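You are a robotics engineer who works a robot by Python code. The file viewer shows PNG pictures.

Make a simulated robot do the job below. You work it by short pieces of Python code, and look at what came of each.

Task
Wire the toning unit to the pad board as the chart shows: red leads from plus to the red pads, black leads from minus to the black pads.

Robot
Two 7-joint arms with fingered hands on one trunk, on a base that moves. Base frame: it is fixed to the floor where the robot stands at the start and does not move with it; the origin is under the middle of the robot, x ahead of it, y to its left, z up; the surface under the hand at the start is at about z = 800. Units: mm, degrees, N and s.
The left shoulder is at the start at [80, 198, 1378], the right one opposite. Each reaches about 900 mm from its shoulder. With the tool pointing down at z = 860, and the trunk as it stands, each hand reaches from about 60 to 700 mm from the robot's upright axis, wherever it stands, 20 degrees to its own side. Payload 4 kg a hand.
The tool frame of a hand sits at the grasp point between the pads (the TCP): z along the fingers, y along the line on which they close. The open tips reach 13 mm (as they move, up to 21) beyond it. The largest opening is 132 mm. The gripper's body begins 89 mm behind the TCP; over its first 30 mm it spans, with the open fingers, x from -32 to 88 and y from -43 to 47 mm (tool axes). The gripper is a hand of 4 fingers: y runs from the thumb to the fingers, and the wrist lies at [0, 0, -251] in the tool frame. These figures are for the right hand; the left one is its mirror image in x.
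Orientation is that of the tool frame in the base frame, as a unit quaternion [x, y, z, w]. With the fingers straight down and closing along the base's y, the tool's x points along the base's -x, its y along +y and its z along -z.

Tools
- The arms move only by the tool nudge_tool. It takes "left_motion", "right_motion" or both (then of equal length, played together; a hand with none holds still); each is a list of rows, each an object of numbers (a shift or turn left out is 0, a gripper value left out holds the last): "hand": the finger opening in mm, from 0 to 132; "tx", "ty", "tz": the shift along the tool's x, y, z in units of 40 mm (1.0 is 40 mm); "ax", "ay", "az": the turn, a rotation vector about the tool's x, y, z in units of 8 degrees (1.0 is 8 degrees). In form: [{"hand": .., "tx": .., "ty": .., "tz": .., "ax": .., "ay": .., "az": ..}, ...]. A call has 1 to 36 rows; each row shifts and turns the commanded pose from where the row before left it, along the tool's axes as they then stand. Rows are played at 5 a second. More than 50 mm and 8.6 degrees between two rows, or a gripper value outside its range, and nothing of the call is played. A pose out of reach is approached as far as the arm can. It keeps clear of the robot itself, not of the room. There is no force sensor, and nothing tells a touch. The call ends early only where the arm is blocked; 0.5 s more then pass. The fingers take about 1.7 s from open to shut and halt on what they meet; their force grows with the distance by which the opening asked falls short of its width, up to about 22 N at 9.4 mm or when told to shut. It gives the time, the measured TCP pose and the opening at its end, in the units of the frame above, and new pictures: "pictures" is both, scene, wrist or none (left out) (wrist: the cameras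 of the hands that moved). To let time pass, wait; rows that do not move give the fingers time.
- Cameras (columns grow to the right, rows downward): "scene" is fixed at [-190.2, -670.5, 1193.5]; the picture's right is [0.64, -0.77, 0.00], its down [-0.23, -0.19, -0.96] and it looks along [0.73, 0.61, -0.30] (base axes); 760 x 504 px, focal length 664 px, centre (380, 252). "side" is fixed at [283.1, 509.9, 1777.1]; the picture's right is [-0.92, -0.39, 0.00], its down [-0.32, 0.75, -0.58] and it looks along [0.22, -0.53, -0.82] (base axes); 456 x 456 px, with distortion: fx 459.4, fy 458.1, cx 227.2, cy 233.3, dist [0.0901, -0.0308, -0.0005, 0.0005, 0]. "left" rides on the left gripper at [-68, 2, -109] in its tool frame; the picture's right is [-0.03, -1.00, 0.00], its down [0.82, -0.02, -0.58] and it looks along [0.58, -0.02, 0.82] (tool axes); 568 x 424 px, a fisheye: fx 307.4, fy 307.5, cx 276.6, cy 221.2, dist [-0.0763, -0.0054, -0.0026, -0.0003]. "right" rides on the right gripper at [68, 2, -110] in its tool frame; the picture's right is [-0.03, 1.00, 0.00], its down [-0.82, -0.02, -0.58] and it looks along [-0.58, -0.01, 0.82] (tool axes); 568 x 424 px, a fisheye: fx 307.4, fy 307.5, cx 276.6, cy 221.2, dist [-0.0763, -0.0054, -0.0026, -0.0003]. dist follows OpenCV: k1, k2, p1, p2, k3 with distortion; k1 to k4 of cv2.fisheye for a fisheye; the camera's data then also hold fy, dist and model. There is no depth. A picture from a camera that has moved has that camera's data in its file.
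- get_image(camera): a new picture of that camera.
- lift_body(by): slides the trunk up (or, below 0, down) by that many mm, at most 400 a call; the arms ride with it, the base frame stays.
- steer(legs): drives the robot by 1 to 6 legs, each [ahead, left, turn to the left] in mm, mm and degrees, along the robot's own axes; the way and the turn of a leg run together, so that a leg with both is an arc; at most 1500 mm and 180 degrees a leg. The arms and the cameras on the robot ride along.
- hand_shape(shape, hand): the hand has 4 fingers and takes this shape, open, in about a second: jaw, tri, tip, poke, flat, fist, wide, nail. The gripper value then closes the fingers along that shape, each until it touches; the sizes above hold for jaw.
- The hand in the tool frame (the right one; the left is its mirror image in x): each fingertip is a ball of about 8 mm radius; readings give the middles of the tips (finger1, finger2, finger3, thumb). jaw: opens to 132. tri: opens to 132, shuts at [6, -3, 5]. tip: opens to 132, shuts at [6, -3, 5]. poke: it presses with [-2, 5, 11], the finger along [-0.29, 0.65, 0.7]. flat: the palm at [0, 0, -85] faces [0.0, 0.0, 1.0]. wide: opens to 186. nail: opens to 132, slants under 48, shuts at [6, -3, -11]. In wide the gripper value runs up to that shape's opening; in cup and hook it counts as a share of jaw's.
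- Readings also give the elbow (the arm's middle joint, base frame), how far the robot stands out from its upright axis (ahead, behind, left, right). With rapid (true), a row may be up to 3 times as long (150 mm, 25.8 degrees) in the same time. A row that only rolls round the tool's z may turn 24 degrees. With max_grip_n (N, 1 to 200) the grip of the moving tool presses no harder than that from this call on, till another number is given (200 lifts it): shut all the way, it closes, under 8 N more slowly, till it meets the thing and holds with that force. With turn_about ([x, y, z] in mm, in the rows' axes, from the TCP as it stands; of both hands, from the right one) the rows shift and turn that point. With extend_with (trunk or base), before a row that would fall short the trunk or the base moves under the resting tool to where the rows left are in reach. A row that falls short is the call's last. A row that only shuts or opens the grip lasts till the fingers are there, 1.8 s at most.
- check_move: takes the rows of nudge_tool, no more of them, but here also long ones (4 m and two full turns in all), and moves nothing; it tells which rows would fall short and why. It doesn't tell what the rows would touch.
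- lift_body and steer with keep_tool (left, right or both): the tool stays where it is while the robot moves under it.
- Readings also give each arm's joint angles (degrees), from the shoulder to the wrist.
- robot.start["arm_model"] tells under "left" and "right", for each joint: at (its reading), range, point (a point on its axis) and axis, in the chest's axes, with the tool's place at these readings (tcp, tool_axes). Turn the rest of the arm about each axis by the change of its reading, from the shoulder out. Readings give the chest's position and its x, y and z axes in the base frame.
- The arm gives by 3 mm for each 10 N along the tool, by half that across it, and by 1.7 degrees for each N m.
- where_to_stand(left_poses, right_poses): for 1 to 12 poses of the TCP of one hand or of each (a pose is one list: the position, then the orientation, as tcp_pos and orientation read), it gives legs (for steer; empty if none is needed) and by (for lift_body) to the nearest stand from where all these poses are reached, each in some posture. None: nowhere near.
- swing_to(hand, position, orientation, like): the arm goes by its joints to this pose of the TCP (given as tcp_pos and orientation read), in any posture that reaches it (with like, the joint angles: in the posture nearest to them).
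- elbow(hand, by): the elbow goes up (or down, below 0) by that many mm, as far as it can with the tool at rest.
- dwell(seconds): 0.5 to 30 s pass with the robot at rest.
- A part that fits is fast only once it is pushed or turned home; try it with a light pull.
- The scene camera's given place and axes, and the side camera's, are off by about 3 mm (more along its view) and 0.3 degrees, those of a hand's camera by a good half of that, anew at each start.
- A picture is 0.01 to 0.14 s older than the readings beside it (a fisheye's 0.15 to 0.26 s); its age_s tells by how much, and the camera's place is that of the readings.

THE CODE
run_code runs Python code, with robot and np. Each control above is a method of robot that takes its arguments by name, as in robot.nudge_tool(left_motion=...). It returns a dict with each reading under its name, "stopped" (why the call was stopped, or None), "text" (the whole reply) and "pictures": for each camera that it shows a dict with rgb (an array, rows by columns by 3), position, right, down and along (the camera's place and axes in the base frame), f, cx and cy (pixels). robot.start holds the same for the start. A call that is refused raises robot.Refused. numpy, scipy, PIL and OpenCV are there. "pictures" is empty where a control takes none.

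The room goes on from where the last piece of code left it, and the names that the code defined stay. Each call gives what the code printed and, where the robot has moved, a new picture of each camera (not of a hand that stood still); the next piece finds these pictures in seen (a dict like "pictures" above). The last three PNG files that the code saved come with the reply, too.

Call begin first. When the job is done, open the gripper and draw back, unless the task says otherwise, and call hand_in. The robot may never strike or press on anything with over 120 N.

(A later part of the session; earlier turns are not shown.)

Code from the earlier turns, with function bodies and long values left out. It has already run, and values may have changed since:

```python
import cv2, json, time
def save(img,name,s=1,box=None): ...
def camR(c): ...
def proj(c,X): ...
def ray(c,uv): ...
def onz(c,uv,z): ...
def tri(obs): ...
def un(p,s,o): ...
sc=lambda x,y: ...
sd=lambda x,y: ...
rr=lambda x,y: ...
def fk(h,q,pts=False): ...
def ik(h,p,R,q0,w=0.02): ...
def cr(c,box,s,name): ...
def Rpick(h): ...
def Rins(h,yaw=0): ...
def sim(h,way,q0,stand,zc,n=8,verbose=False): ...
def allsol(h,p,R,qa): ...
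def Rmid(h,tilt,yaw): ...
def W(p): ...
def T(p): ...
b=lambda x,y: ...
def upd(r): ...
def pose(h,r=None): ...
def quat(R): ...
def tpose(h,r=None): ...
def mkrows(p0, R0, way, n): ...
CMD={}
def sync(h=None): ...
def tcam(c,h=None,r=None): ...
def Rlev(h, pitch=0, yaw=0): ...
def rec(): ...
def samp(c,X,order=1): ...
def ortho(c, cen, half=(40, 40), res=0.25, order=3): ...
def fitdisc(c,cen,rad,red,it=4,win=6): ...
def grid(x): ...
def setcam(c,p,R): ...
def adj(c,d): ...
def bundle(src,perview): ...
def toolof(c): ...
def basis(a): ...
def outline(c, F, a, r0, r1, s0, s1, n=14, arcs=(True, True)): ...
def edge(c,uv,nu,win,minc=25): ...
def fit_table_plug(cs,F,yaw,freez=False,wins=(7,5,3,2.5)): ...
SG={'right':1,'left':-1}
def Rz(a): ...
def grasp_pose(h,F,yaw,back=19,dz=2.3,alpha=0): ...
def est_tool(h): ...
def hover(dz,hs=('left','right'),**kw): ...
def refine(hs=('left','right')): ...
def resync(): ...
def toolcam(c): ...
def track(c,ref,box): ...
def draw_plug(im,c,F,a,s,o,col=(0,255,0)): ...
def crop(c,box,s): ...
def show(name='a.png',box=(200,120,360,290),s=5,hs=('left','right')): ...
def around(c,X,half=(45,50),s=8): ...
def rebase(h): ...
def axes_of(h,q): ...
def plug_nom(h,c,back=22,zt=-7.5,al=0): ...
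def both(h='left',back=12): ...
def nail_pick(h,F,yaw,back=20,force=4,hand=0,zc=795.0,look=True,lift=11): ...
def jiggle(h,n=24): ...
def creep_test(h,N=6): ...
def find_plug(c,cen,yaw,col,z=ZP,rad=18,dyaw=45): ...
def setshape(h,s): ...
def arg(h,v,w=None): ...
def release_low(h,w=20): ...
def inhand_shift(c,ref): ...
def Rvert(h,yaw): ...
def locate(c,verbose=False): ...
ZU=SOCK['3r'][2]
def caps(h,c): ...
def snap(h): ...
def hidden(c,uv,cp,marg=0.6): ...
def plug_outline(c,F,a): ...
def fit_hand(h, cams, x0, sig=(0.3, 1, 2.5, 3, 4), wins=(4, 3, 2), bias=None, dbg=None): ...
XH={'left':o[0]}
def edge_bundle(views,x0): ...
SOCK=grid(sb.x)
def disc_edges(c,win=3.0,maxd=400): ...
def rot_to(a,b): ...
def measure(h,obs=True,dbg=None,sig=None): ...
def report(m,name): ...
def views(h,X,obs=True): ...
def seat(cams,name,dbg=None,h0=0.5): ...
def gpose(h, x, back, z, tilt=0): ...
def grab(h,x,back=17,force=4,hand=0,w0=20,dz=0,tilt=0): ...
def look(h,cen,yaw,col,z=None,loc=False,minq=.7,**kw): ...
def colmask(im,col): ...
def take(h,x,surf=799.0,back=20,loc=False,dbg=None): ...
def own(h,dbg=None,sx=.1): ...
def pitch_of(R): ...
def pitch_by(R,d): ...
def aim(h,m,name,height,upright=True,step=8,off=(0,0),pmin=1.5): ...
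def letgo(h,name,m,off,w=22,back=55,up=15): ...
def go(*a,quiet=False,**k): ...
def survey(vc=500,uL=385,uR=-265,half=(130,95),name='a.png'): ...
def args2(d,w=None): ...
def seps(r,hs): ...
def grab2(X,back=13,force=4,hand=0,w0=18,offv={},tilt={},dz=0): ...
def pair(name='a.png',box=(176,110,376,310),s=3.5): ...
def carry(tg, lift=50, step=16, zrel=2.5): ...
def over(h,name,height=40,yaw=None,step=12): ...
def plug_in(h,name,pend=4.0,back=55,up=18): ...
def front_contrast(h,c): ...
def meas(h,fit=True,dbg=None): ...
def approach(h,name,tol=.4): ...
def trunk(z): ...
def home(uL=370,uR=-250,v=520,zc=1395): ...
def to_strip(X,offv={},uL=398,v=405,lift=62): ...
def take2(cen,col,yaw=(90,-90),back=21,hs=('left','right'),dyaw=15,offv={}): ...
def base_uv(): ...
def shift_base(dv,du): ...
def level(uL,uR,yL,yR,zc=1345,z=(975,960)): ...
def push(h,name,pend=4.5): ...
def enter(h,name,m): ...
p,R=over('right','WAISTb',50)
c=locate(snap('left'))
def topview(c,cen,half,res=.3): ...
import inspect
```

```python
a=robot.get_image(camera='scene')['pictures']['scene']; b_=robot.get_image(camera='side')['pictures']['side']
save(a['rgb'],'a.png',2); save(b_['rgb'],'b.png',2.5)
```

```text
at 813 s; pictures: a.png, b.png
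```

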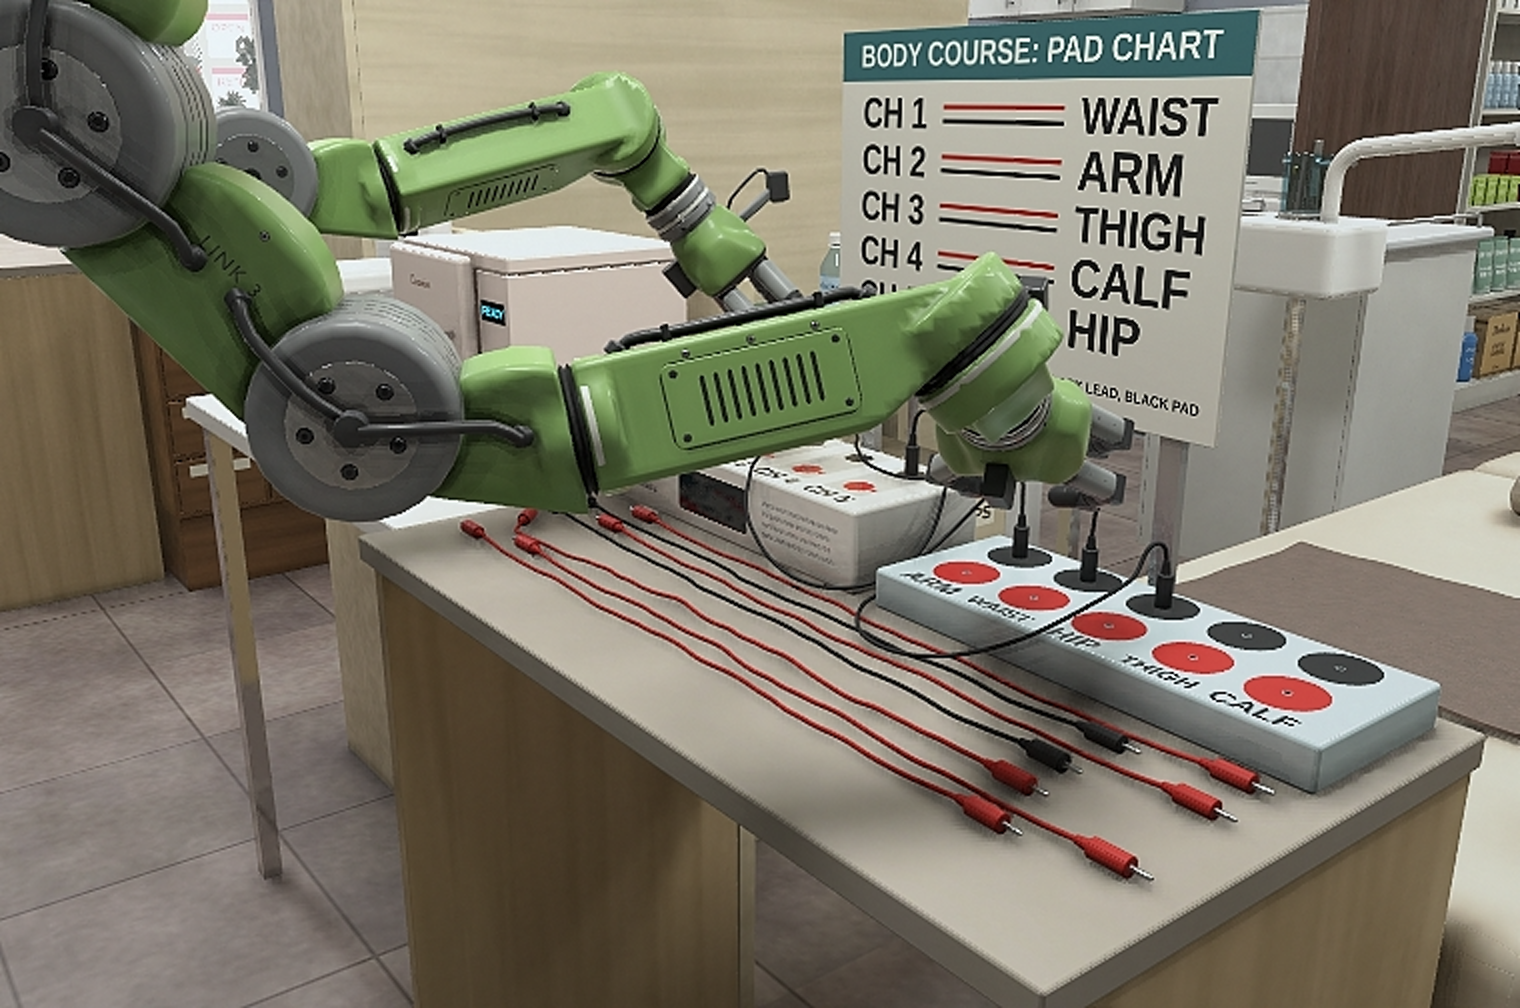

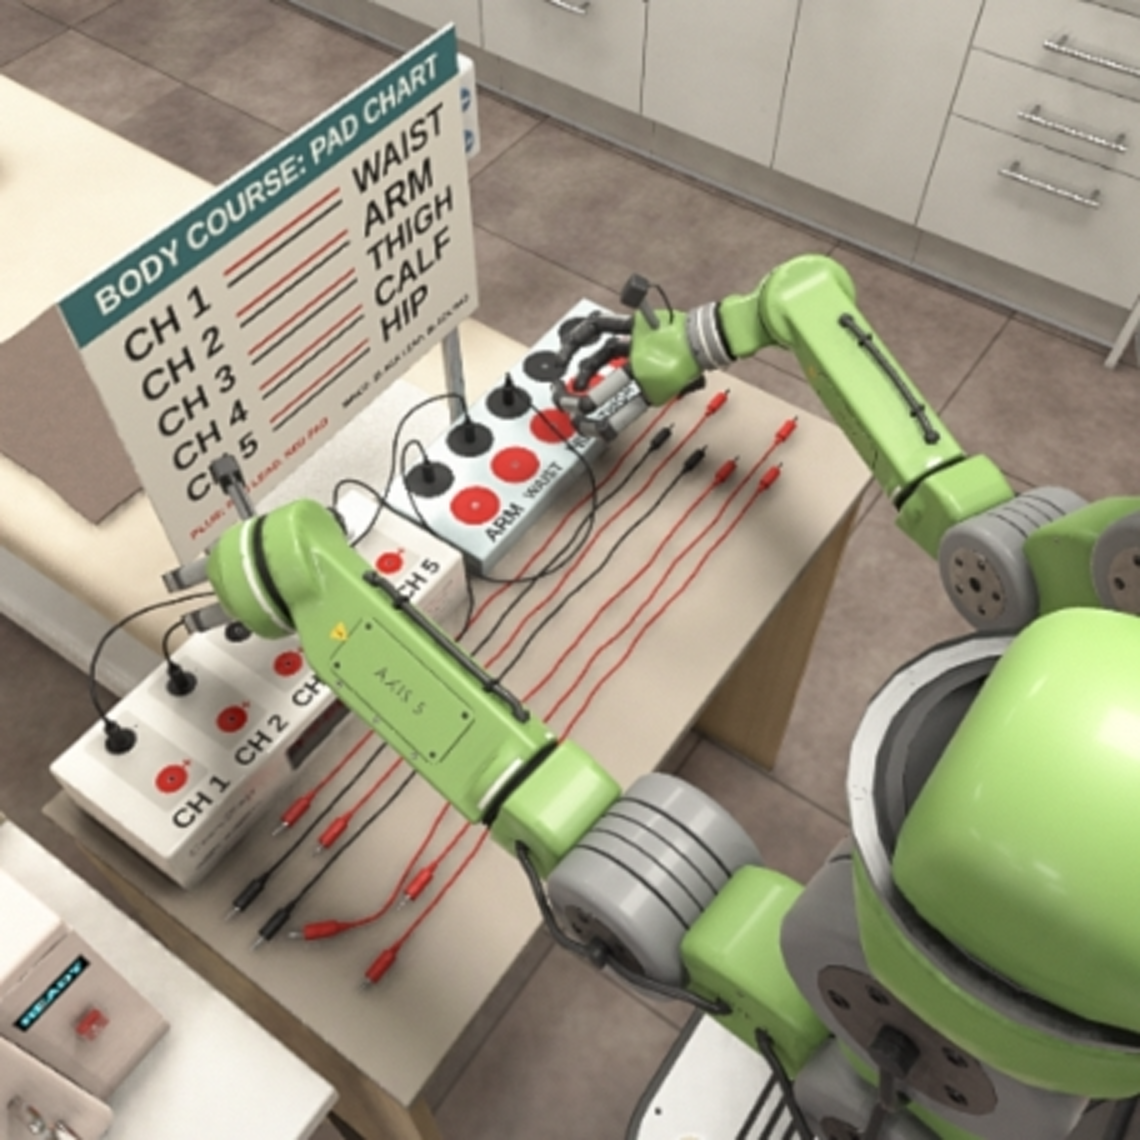

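```python
c=locate(snap('left')); save(c['rgb'],'a.png',2.5)
save(topview(c,np.array([725,230,873.6]),(70,170),.3),'b.png')
```

```text
at 813 s; pictures: a.png, b.png
```

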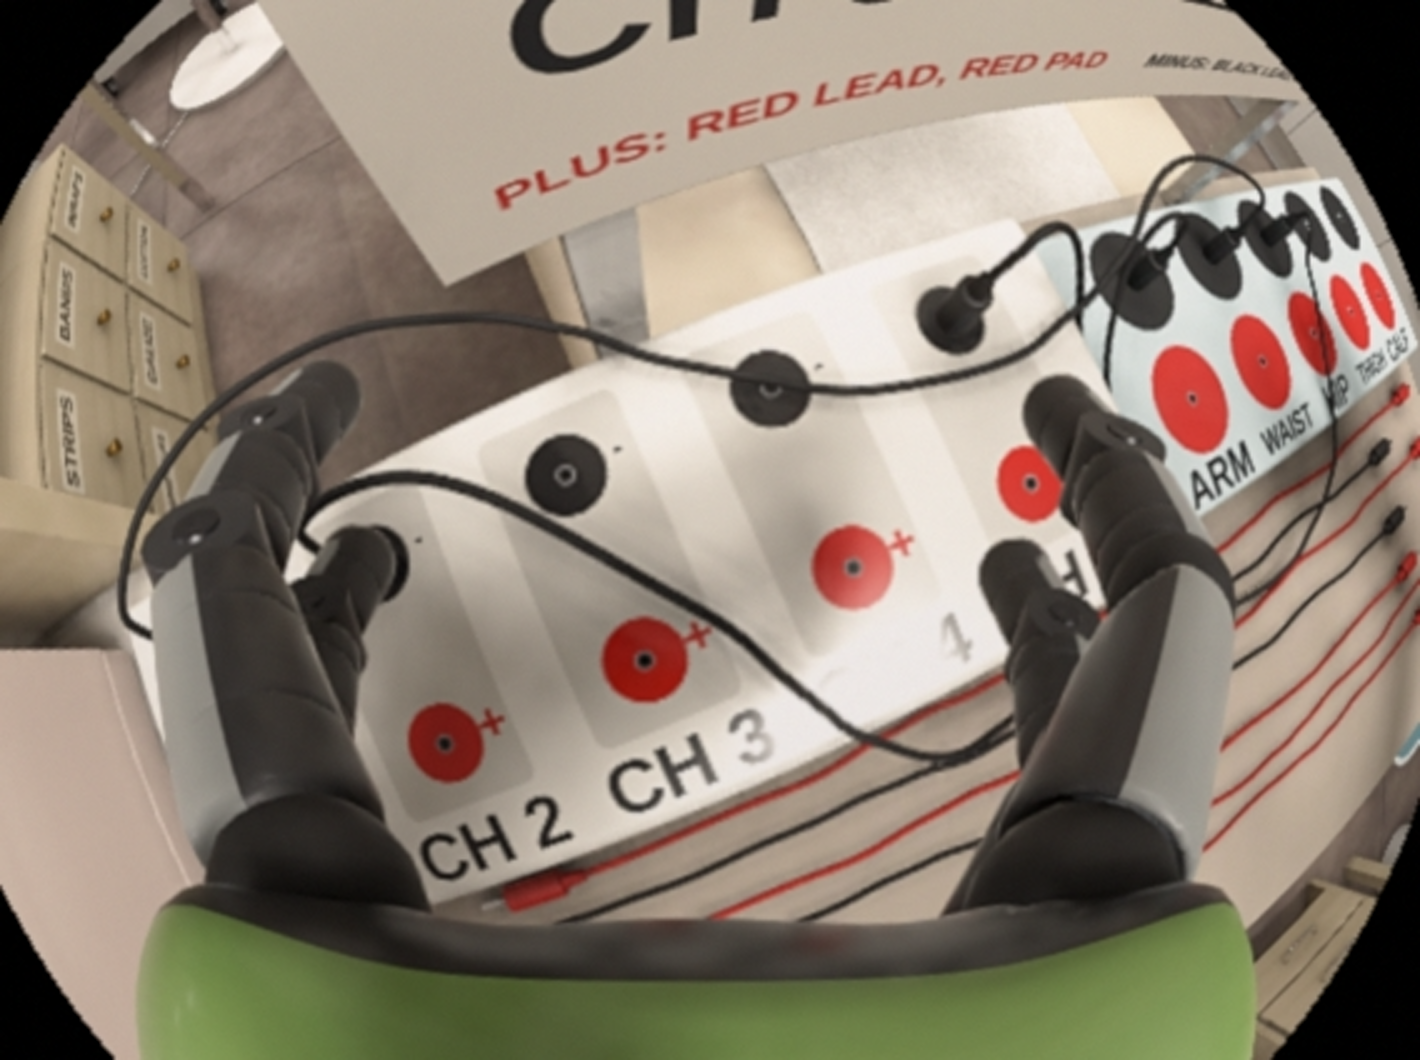

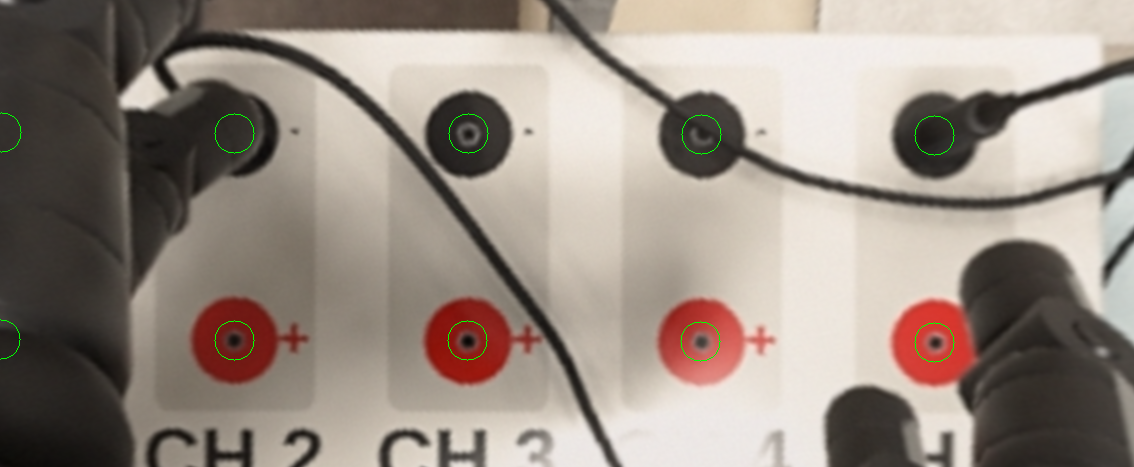

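```python
cA=c
p,R=CMD['left']; go(L=((640,250,1000),Rlev('left',40,25)),step=15,astep=4,hold=2)
cB=locate(snap('left')); save(cB['rgb'],'a.png',2.5); print(cA['position'],cB['position'])
cS=robot.get_image(camera='side')['pictures']['side']; save(cS['rgb'],'c.png',5,(10,170,260,340))
save(np.vstack([topview(k,np.array([745,230,873.6]),(70,170),.3) for k in (cA,cB)]),'b.png')
```

```text
left at [ 641.3  249.  1000.5] err [ 1.3 -1.   0.5] [-0.  -0.   0.3] w 119.7 q [-3, -39, 83, 61, 38, -68, 84] zc 1346.4
[ 700.08  244.34 1105.86] [ 604.97  268.67 1126.23]
at 815 s; pictures: scene, left, side, a.png, c.png, b.png
```

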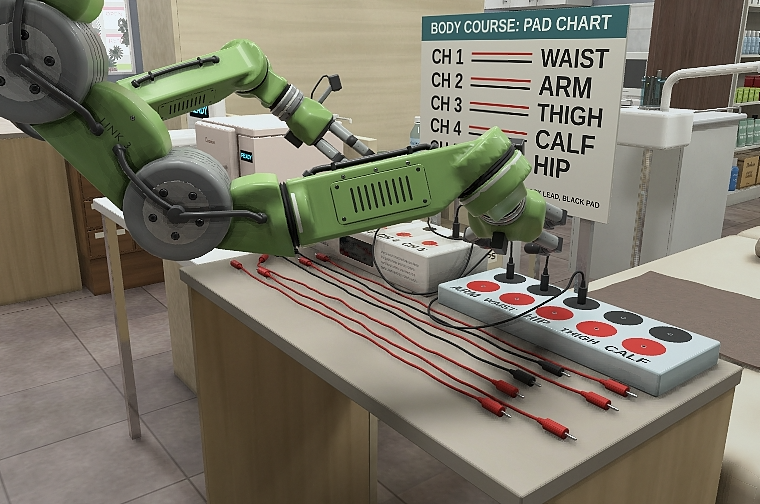

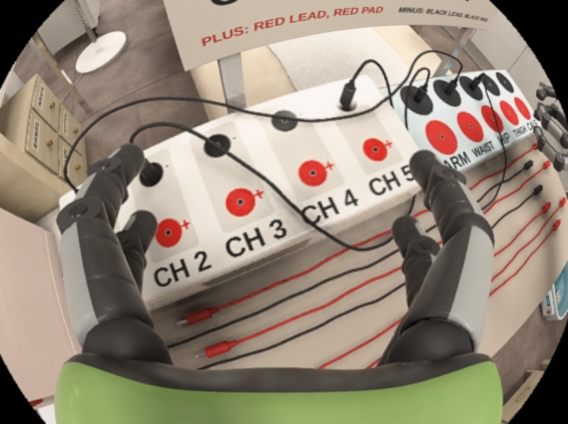

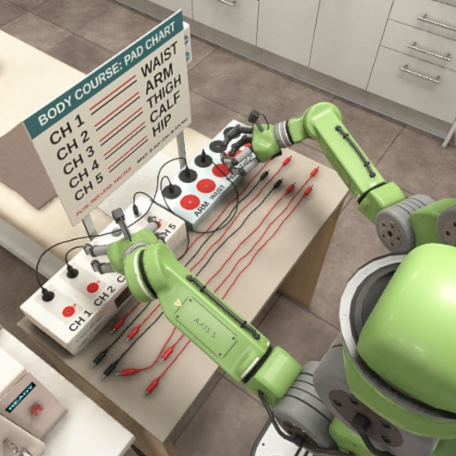

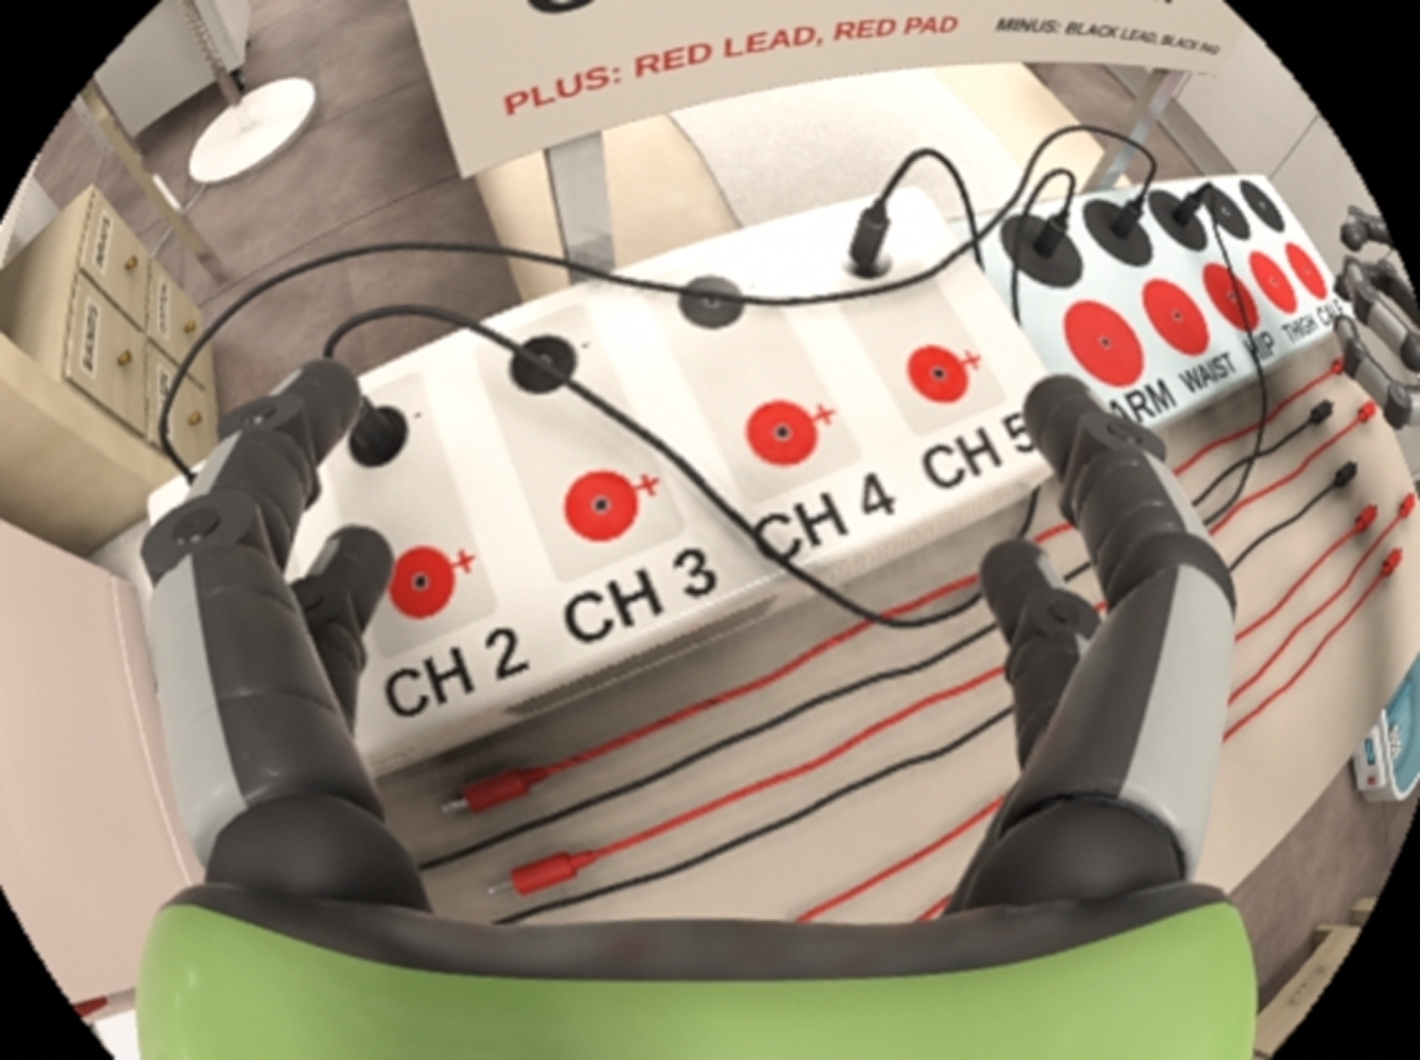

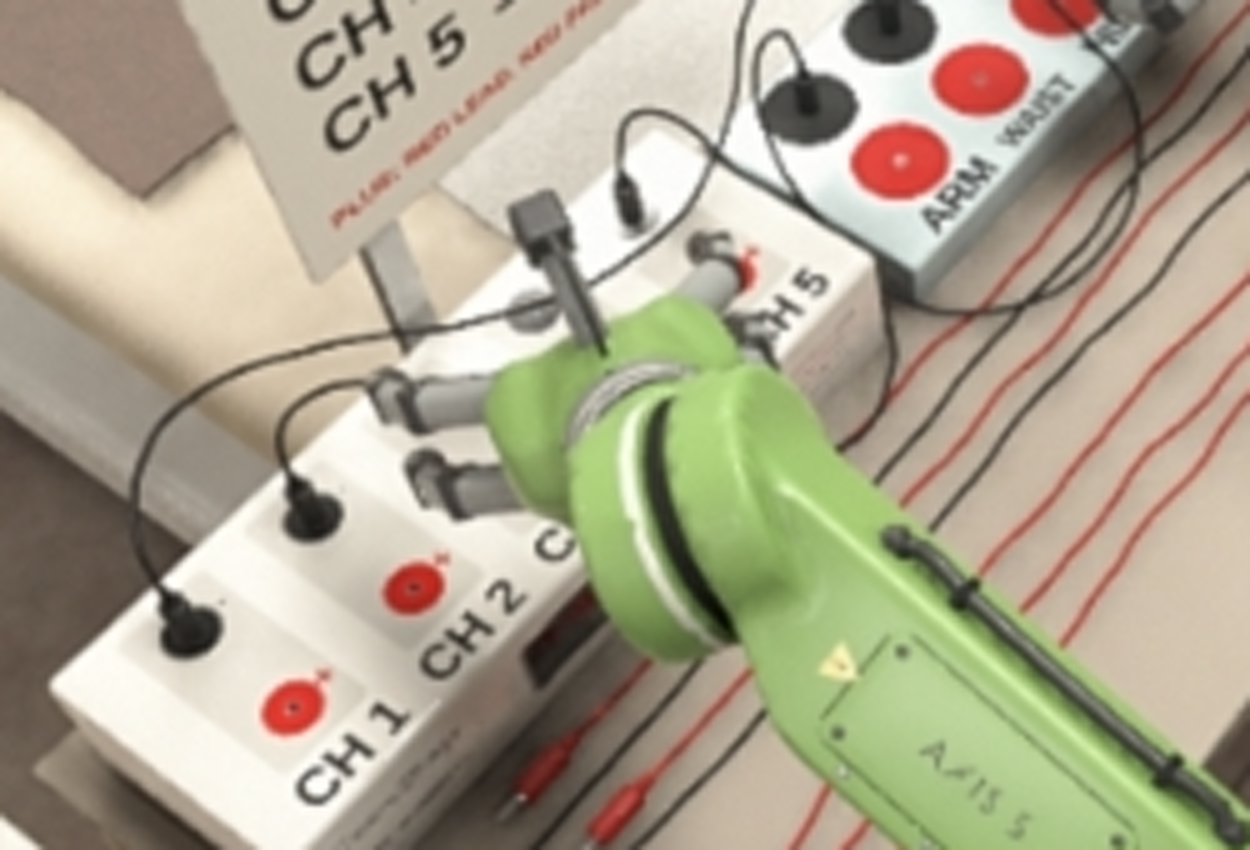

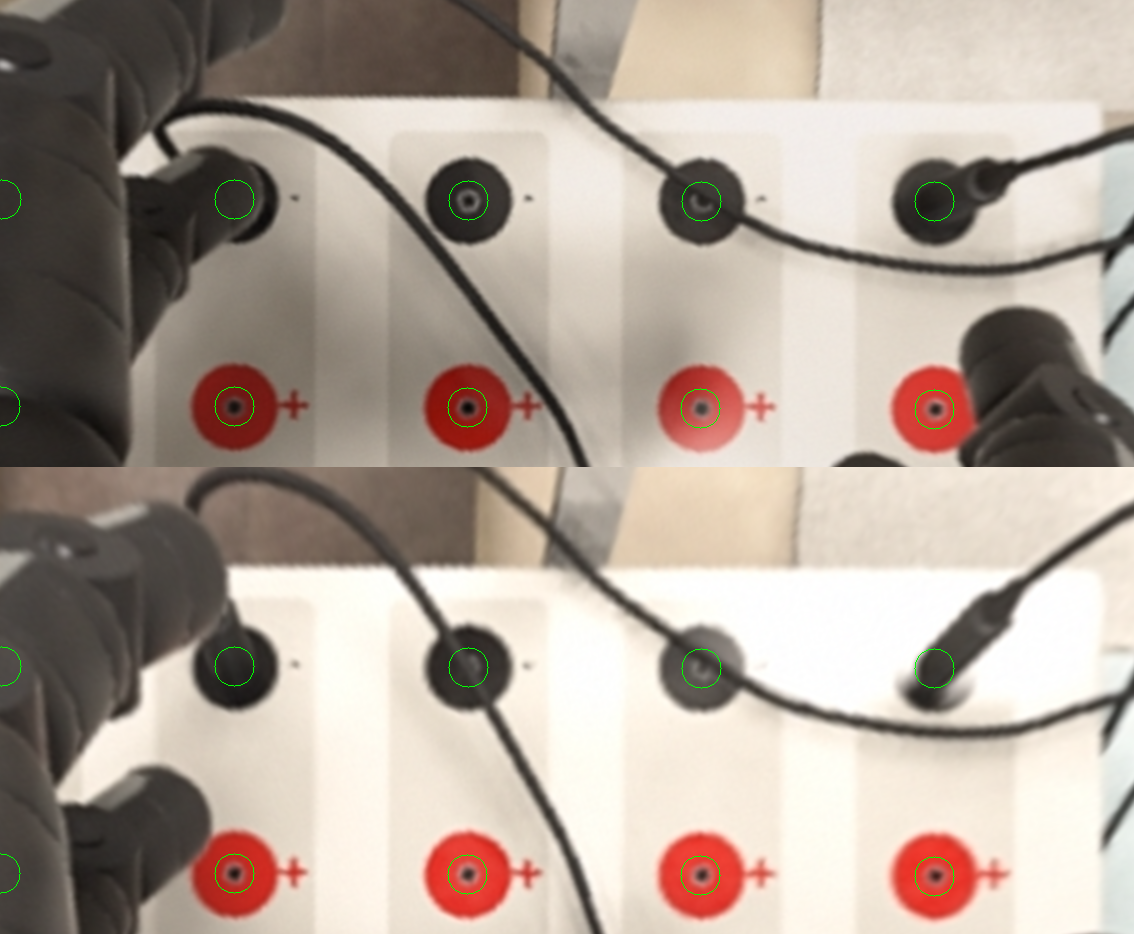

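```python
from scipy.interpolate import splprep,splev
def dense(P,s,n=300):
    P=(np.array(P,float)+.5)/s-.5; t,_=splprep(P.T,s=0,k=min(3,len(P)-1)); return np.array(splev(np.linspace(0,1,n),t)).T
def stereo(c1,P1,c2,P2,s=2.5,n=24):
    A=dense(P1,s,n); B=dense(P2,s,400); rb=np.array([ray(c2,q) for q in B]); out=[]
    for i,q in enumerate(A):
        ra=ray(c1,q); bl=c2['position']-c1['position']; nn=np.cross(bl,ra); nn/=np.linalg.norm(nn); d=rb@nn
        js=np.where(np.sign(d[:-1])!=np.sign(d[1:]))[0]
        if not len(js): continue
        j=js[np.argmin(np.abs(js/400-i/n))]; M=np.stack([ra,-rb[j]],1); t=np.linalg.lstsq(M,bl,rcond=None)[0]; out.append(c1['position']+ra*t[0])
    return np.array(out)
A1=[(150,635),(122,600),(135,510),(200,420),(290,350),(370,325),(460,318),(560,330),(650,360),(740,382),(830,391),(930,380),(1020,350),(1085,305),(1130,245),(1155,185),(1195,157),(1245,175),(1262,205)]
B1=[(190,480),(165,435),(185,370),(250,295),(330,258),(410,245),(500,252),(600,273),(700,295),(790,302),(880,290),(960,257),(1010,205),(1040,150),(1080,128),(1130,138),(1155,170),(1140,205)]
A2=[(315,545),(305,520),(340,488),(400,477),(470,490),(560,535),(650,590),(730,635),(800,690),(870,740),(940,760),(1010,725)]
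B2=[(328,355),(350,325),(410,310),(480,325),(560,375),(640,432),(700,485),(770,550),(850,605),(915,625),(980,598)]
print(stereo(cA,A1,cB,B1).round(0)); print(stereo(cA,A2,cB,B2,n=16).round(0))
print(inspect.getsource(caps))
```

```text
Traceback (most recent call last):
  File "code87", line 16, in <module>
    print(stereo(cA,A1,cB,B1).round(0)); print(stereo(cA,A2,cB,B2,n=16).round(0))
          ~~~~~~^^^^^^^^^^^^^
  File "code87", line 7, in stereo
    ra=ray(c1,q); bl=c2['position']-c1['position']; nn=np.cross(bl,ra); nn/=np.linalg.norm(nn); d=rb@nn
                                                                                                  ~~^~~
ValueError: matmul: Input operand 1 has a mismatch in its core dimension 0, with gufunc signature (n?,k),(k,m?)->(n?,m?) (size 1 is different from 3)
at 815 s; pictures: none, as the robot has not moved
```

```python
def stereo(c1,P1,c2,P2,s=2.5,n=24):
    A=dense(P1,s,n); B=dense(P2,s,400); rb=ray(c2,B); out=[]
    for i,ra in enumerate(ray(c1,A)):
        bl=c2['position']-c1['position']; nn=np.cross(bl,ra); nn/=np.linalg.norm(nn); d=rb@nn
        js=np.where(np.sign(d[:-1])!=np.sign(d[1:]))[0]
        if not len(js): continue
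        j=js[np.argmin(np.abs(js/400-i/n))]; M=np.stack([ra,-rb[j]],1); t=np.linalg.lstsq(M,bl,rcond=None)[0]; out.append(c1['position']+ra*t[0])
    return np.array(out)
print(stereo(cA,A1,cB,B1).round(0)); print(stereo(cA,A2,cB,B2,n=16).round(0))
```

```text
[[759. 403. 914.]
 [800. 401. 912.]
 [800. 368. 929.]
 [807. 349. 928.]
 [816. 334. 918.]
 [821. 316. 907.]
 [820. 297. 900.]
 [815. 278. 892.]
 [809. 260. 883.]
 [798. 243. 878.]
 [782. 228. 881.]
 [768. 214. 883.]
 [757. 198. 881.]
 [748. 180. 877.]
 [742. 159. 874.]
 [737. 136. 873.]
 [735. 111. 874.]
 [737.  83. 876.]
 [744.  57. 883.]
 [758.  33. 894.]
 [778.  -0. 899.]
 [777. -37. 911.]
 [758. -83. 890.]]
[[746. 312. 954.]
 [761. 315. 936.]
 [760. 299. 934.]
 [754. 287. 932.]
 [745. 276. 929.]
 [736. 267. 925.]
 [725. 260. 920.]
 [714. 252. 915.]
 [704. 244. 910.]
 [692. 235. 899.]
 [678. 227. 891.]
 [662. 219. 886.]
 [646. 210. 879.]
 [629. 196. 869.]
 [613. 174. 852.]
 [606. 143. 825.]]
at 815 s; pictures: none, as the robot has not moved
```

```python
setshape('left','jaw'); go(L=(None,None),wl=3,hold=6,max_grip_n=5,quiet=True)
Rk=Rlev('left',52,20)
def tipat(h,P,R,tz=5): return (np.array(P,float)-R@np.array([-18.*SG[h],0,tz]),R)
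go(L=[tipat('left',(735,190,945),Rk),tipat('left',(764,186,915),Rk)],step=12,astep=3,hold=2)
c=locate(snap('left')); p,R=toolof(c); print(p-CMD['left'][0],c['nedge'],c['tips']); save(c['rgb'],'a.png',2.5)
```

```text
left at [767.3 183.3 935.1] err [-7.1  1.1  5.1] [ 0.3 -0.9  0.5] w 1.8 q [-13, 12, 56, 24, 22, -63, 99] zc 1346.7
[-6.2   1.08  4.68] 338 [[-18.3, 4.3, 2.7], [17.9, 9.3, 5.1], [18.8, -8.9, 5.6], [-19.1, -10.7, 6.2]]
at 826 s; pictures: scene, right, left, side, a.png
```

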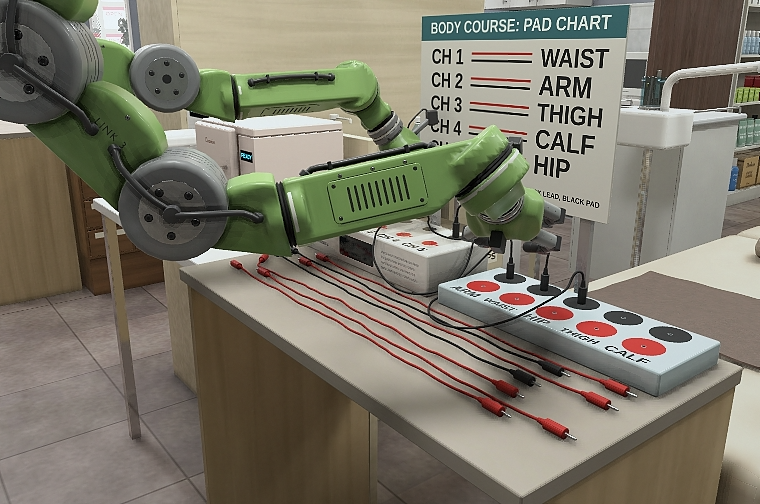

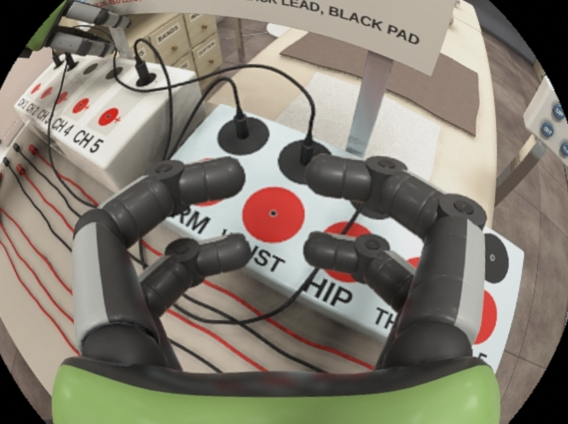

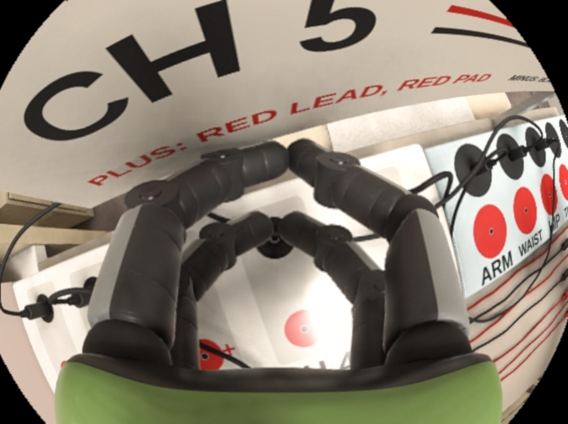

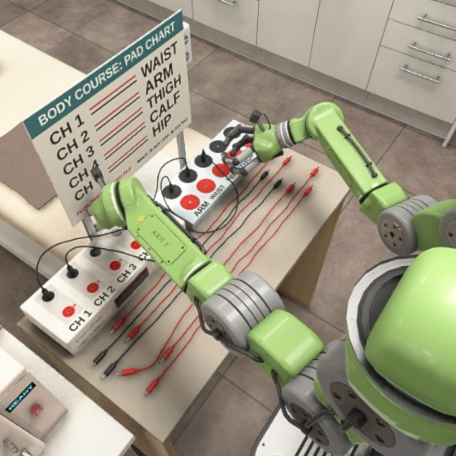

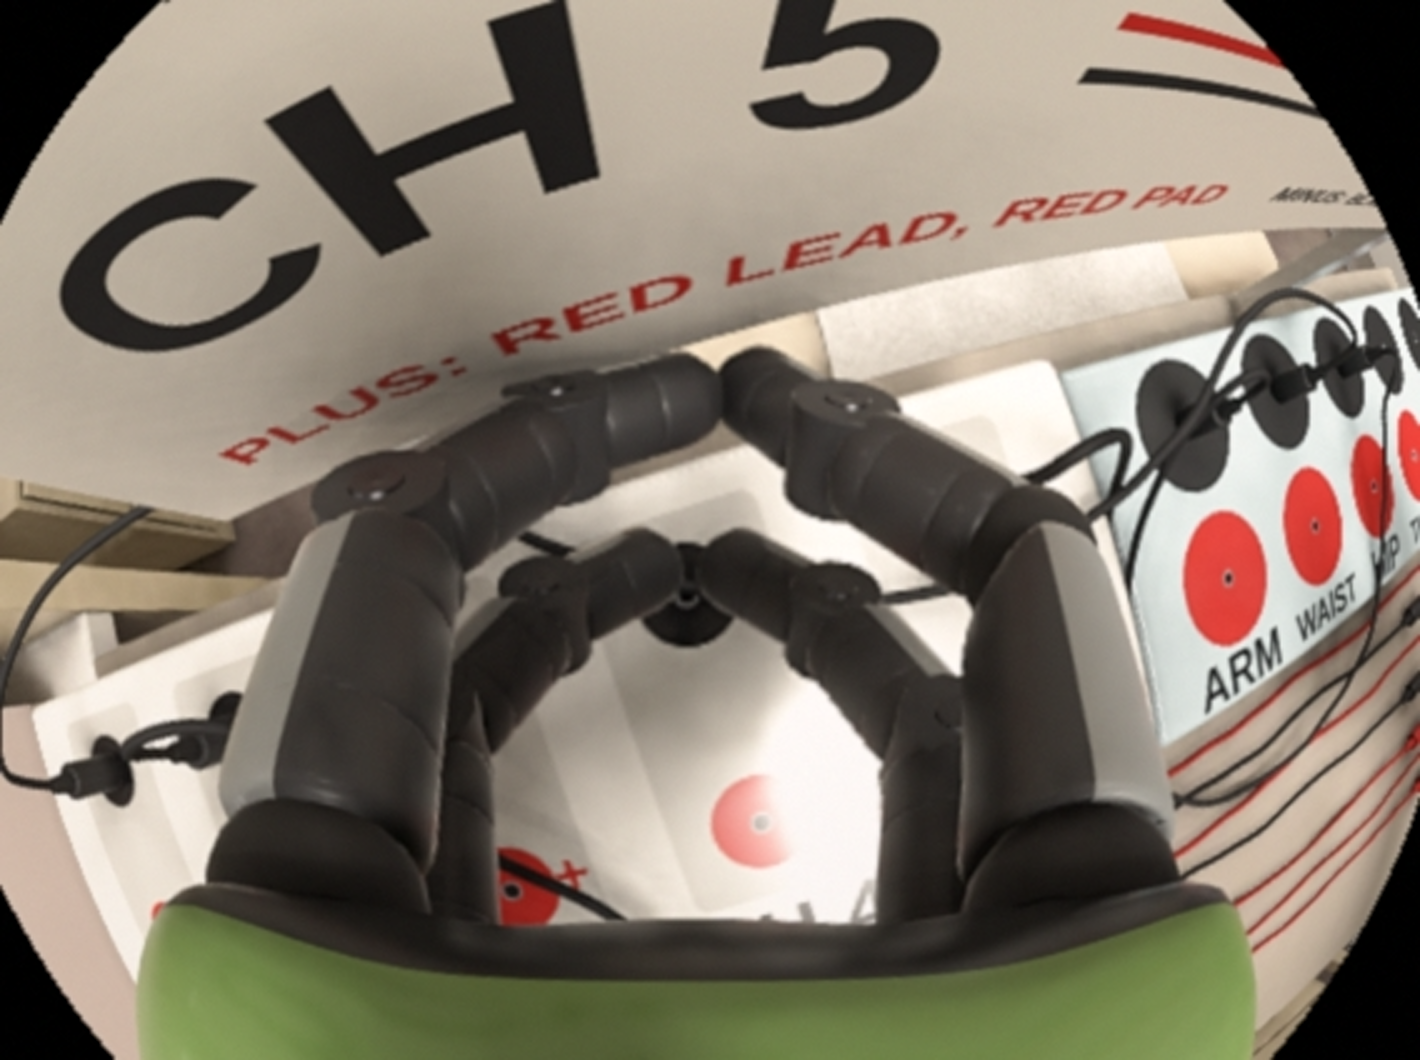

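```python
go(L=tipat('left',(735,190,925),Rk),step=10,hold=2)
c=locate(snap('left')); p,R=toolof(c); print(p-CMD['left'][0],c['nedge'],c['tips']); save(c['rgb'],'a.png',2.5)
cS2=robot.get_image(camera='side')['pictures']['side']
save(np.hstack([crop(cS,(0,0,220,260),3),crop(cS2,(0,0,220,260),3)]),'b.png')
```

```text
left at [746.1 186.1 941.1] err [ 0.7 -0.1  1.1] [ 0.2 -0.2  0.3] w 2.0 q [-13, 3, 64, 28, 23, -67, 100] zc 1346.3
[ 2.72 -0.22  1.68] 384 [[-18.3, 10.0, 5.8], [17.9, 9.3, 5.1], [18.8, -8.9, 5.6], [-19.2, -9.5, 5.1]]
at 827 s; pictures: scene, left, side, a.png, b.png
```

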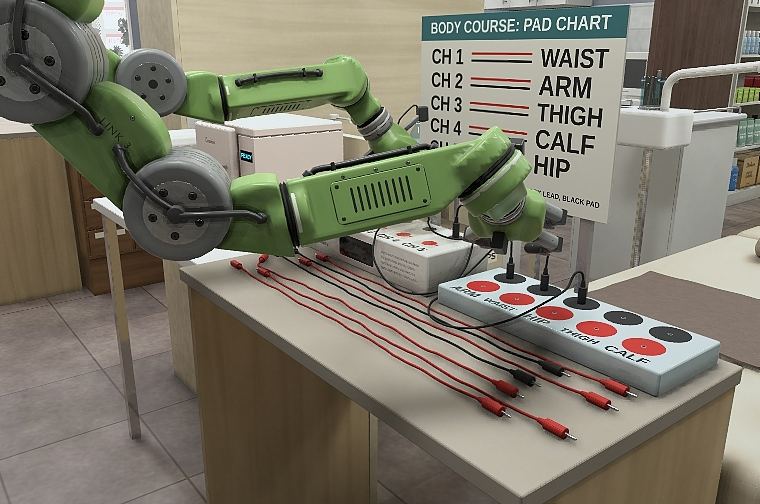

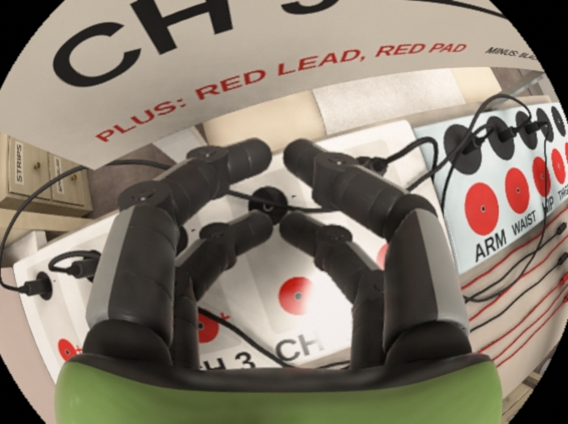

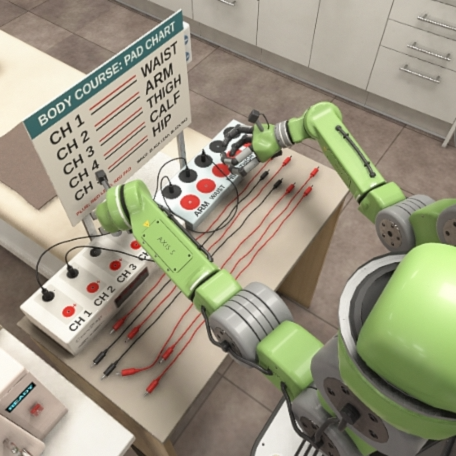

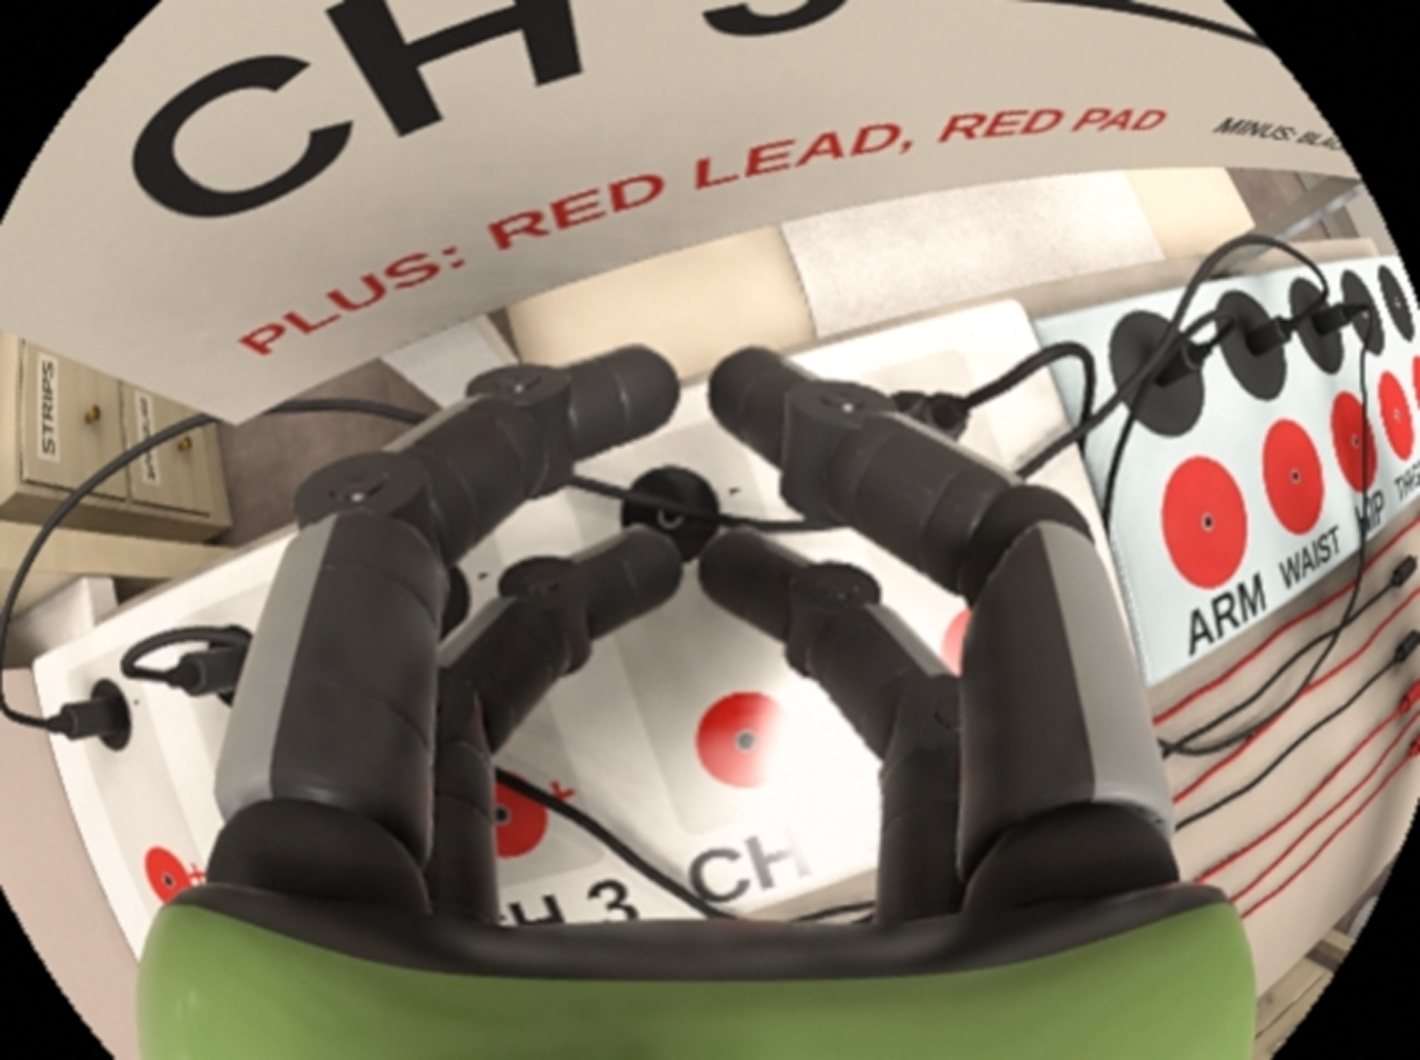

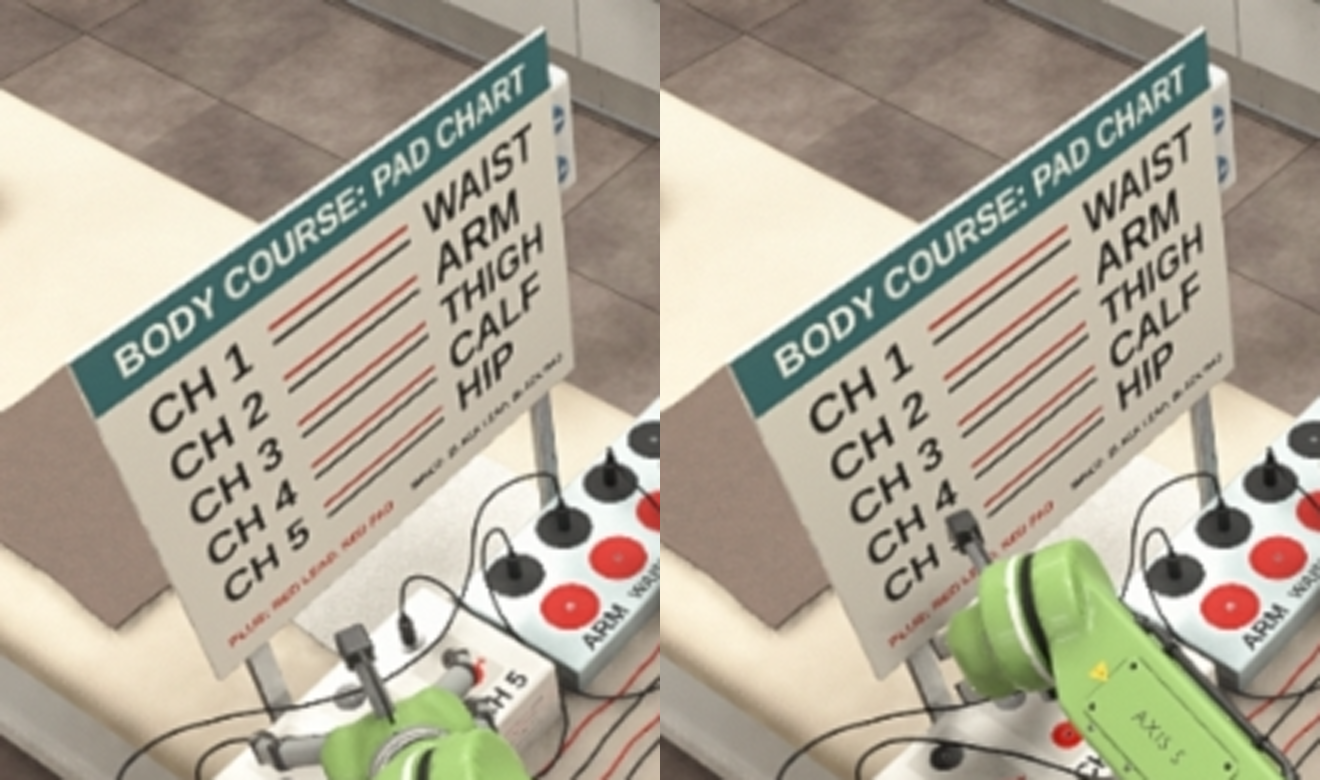

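```python
FILLED=['5b','HIPb','2b','ARMb','1b','WAISTb']
def hand_pts(h,p,R,w,shape):
    out=[]
    for tx in (18,-18):
        for sg in (1,-1):
            y=w/2+8; t=np.array([tx,sg*y,5 if (shape=='jaw' or w>48) else -11.])
            if y>34: j=t+[0,sg*2,-24]; k=np.array([tx,sg*(45+y*.25),-42])
            elif shape=='nail': j=t+[0,sg*24,-2]; k=np.array([tx,sg*(44+y*.6),-44])
            else: j=t+[0,sg*16,-17]; k=np.array([tx,sg*(40+y*.4),-44])
            b=np.array([tx,sg*34,-88])
            for a_,b_,r_ in ((t,j,8.6),(j,j,12),(j,k,10),(k,k,12.5),(k,b,11.5)):
                for s in np.linspace(0,1,5): out.append(np.r_[p+R@(a_*(1-s)+b_*s),r_])
    out.append(np.r_[p+R@np.array([68.*SG[h],2,-110]),22])
    return np.array(out)
def dbox(P,lo,hi):
    d=np.maximum(np.maximum(np.array(lo)-P[:,:3],P[:,:3]-np.array(hi)),0); return (np.linalg.norm(d,axis=1)-P[:,3]).min()
def clear(h,p,R,w,shape,skip=()):
    P=hand_pts(h,p,R,w,shape); o={'chart':dbox(P,(791,-160,944),(810,268,1400)),'postL':dbox(P,(793,195,700),(820,235,950)),'postR':dbox(P,(793,-130,700),(820,-90,950))}
    for n in FILLED:
        if n in skip: continue
        S_=SOCK[n]; d=dbox(P,S_,S_+[0,0,32])-6
        if d<25: o[n]=d
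    return {k:round(float(v),1) for k,v in o.items() if v<25}
print('contact pose',clear('left',np.array([768.2,183.3,934.7]),Rk,2,'jaw'))
Rk2=Rlev('left',36,12)
for P in [(735,190,915),(750,186,900),(767,184,897),(767,184,882.3),(720,188,882.3),(720,188,915)]:
    print(P,clear('left',*tipat('left',P,Rk2),2,'jaw'))
go(L=[tipat('left',P,Rk2) for P in [(735,190,915),(750,186,900),(767,184,897),(767,184,882.3),(720,188,882.3)]],step=15,check=True)
```

```text
contact pose {'chart': -4.5, 'postL': -0.9}
(735, 190, 915) {'chart': 24.8}
(750, 186, 900) {'chart': 15.1, 'postL': 12.3}
(767, 184, 897) {'chart': 2.0, 'postL': -2.3}
(767, 184, 882.3) {'chart': 13.4, 'postL': -2.3, '5b': 24.8}
(720, 188, 882.3) {}
(720, 188, 915) {}
12 every row is in reach
left fingertips at the last pose, as now bent (base frame): [[769.0, 27.0, 913.0], [749.0, 35.0, 884.0], [742.0, 19.0, 883.0], [761.0, 9.0, 914.0]]
at 827 s; pictures: scene, side
```

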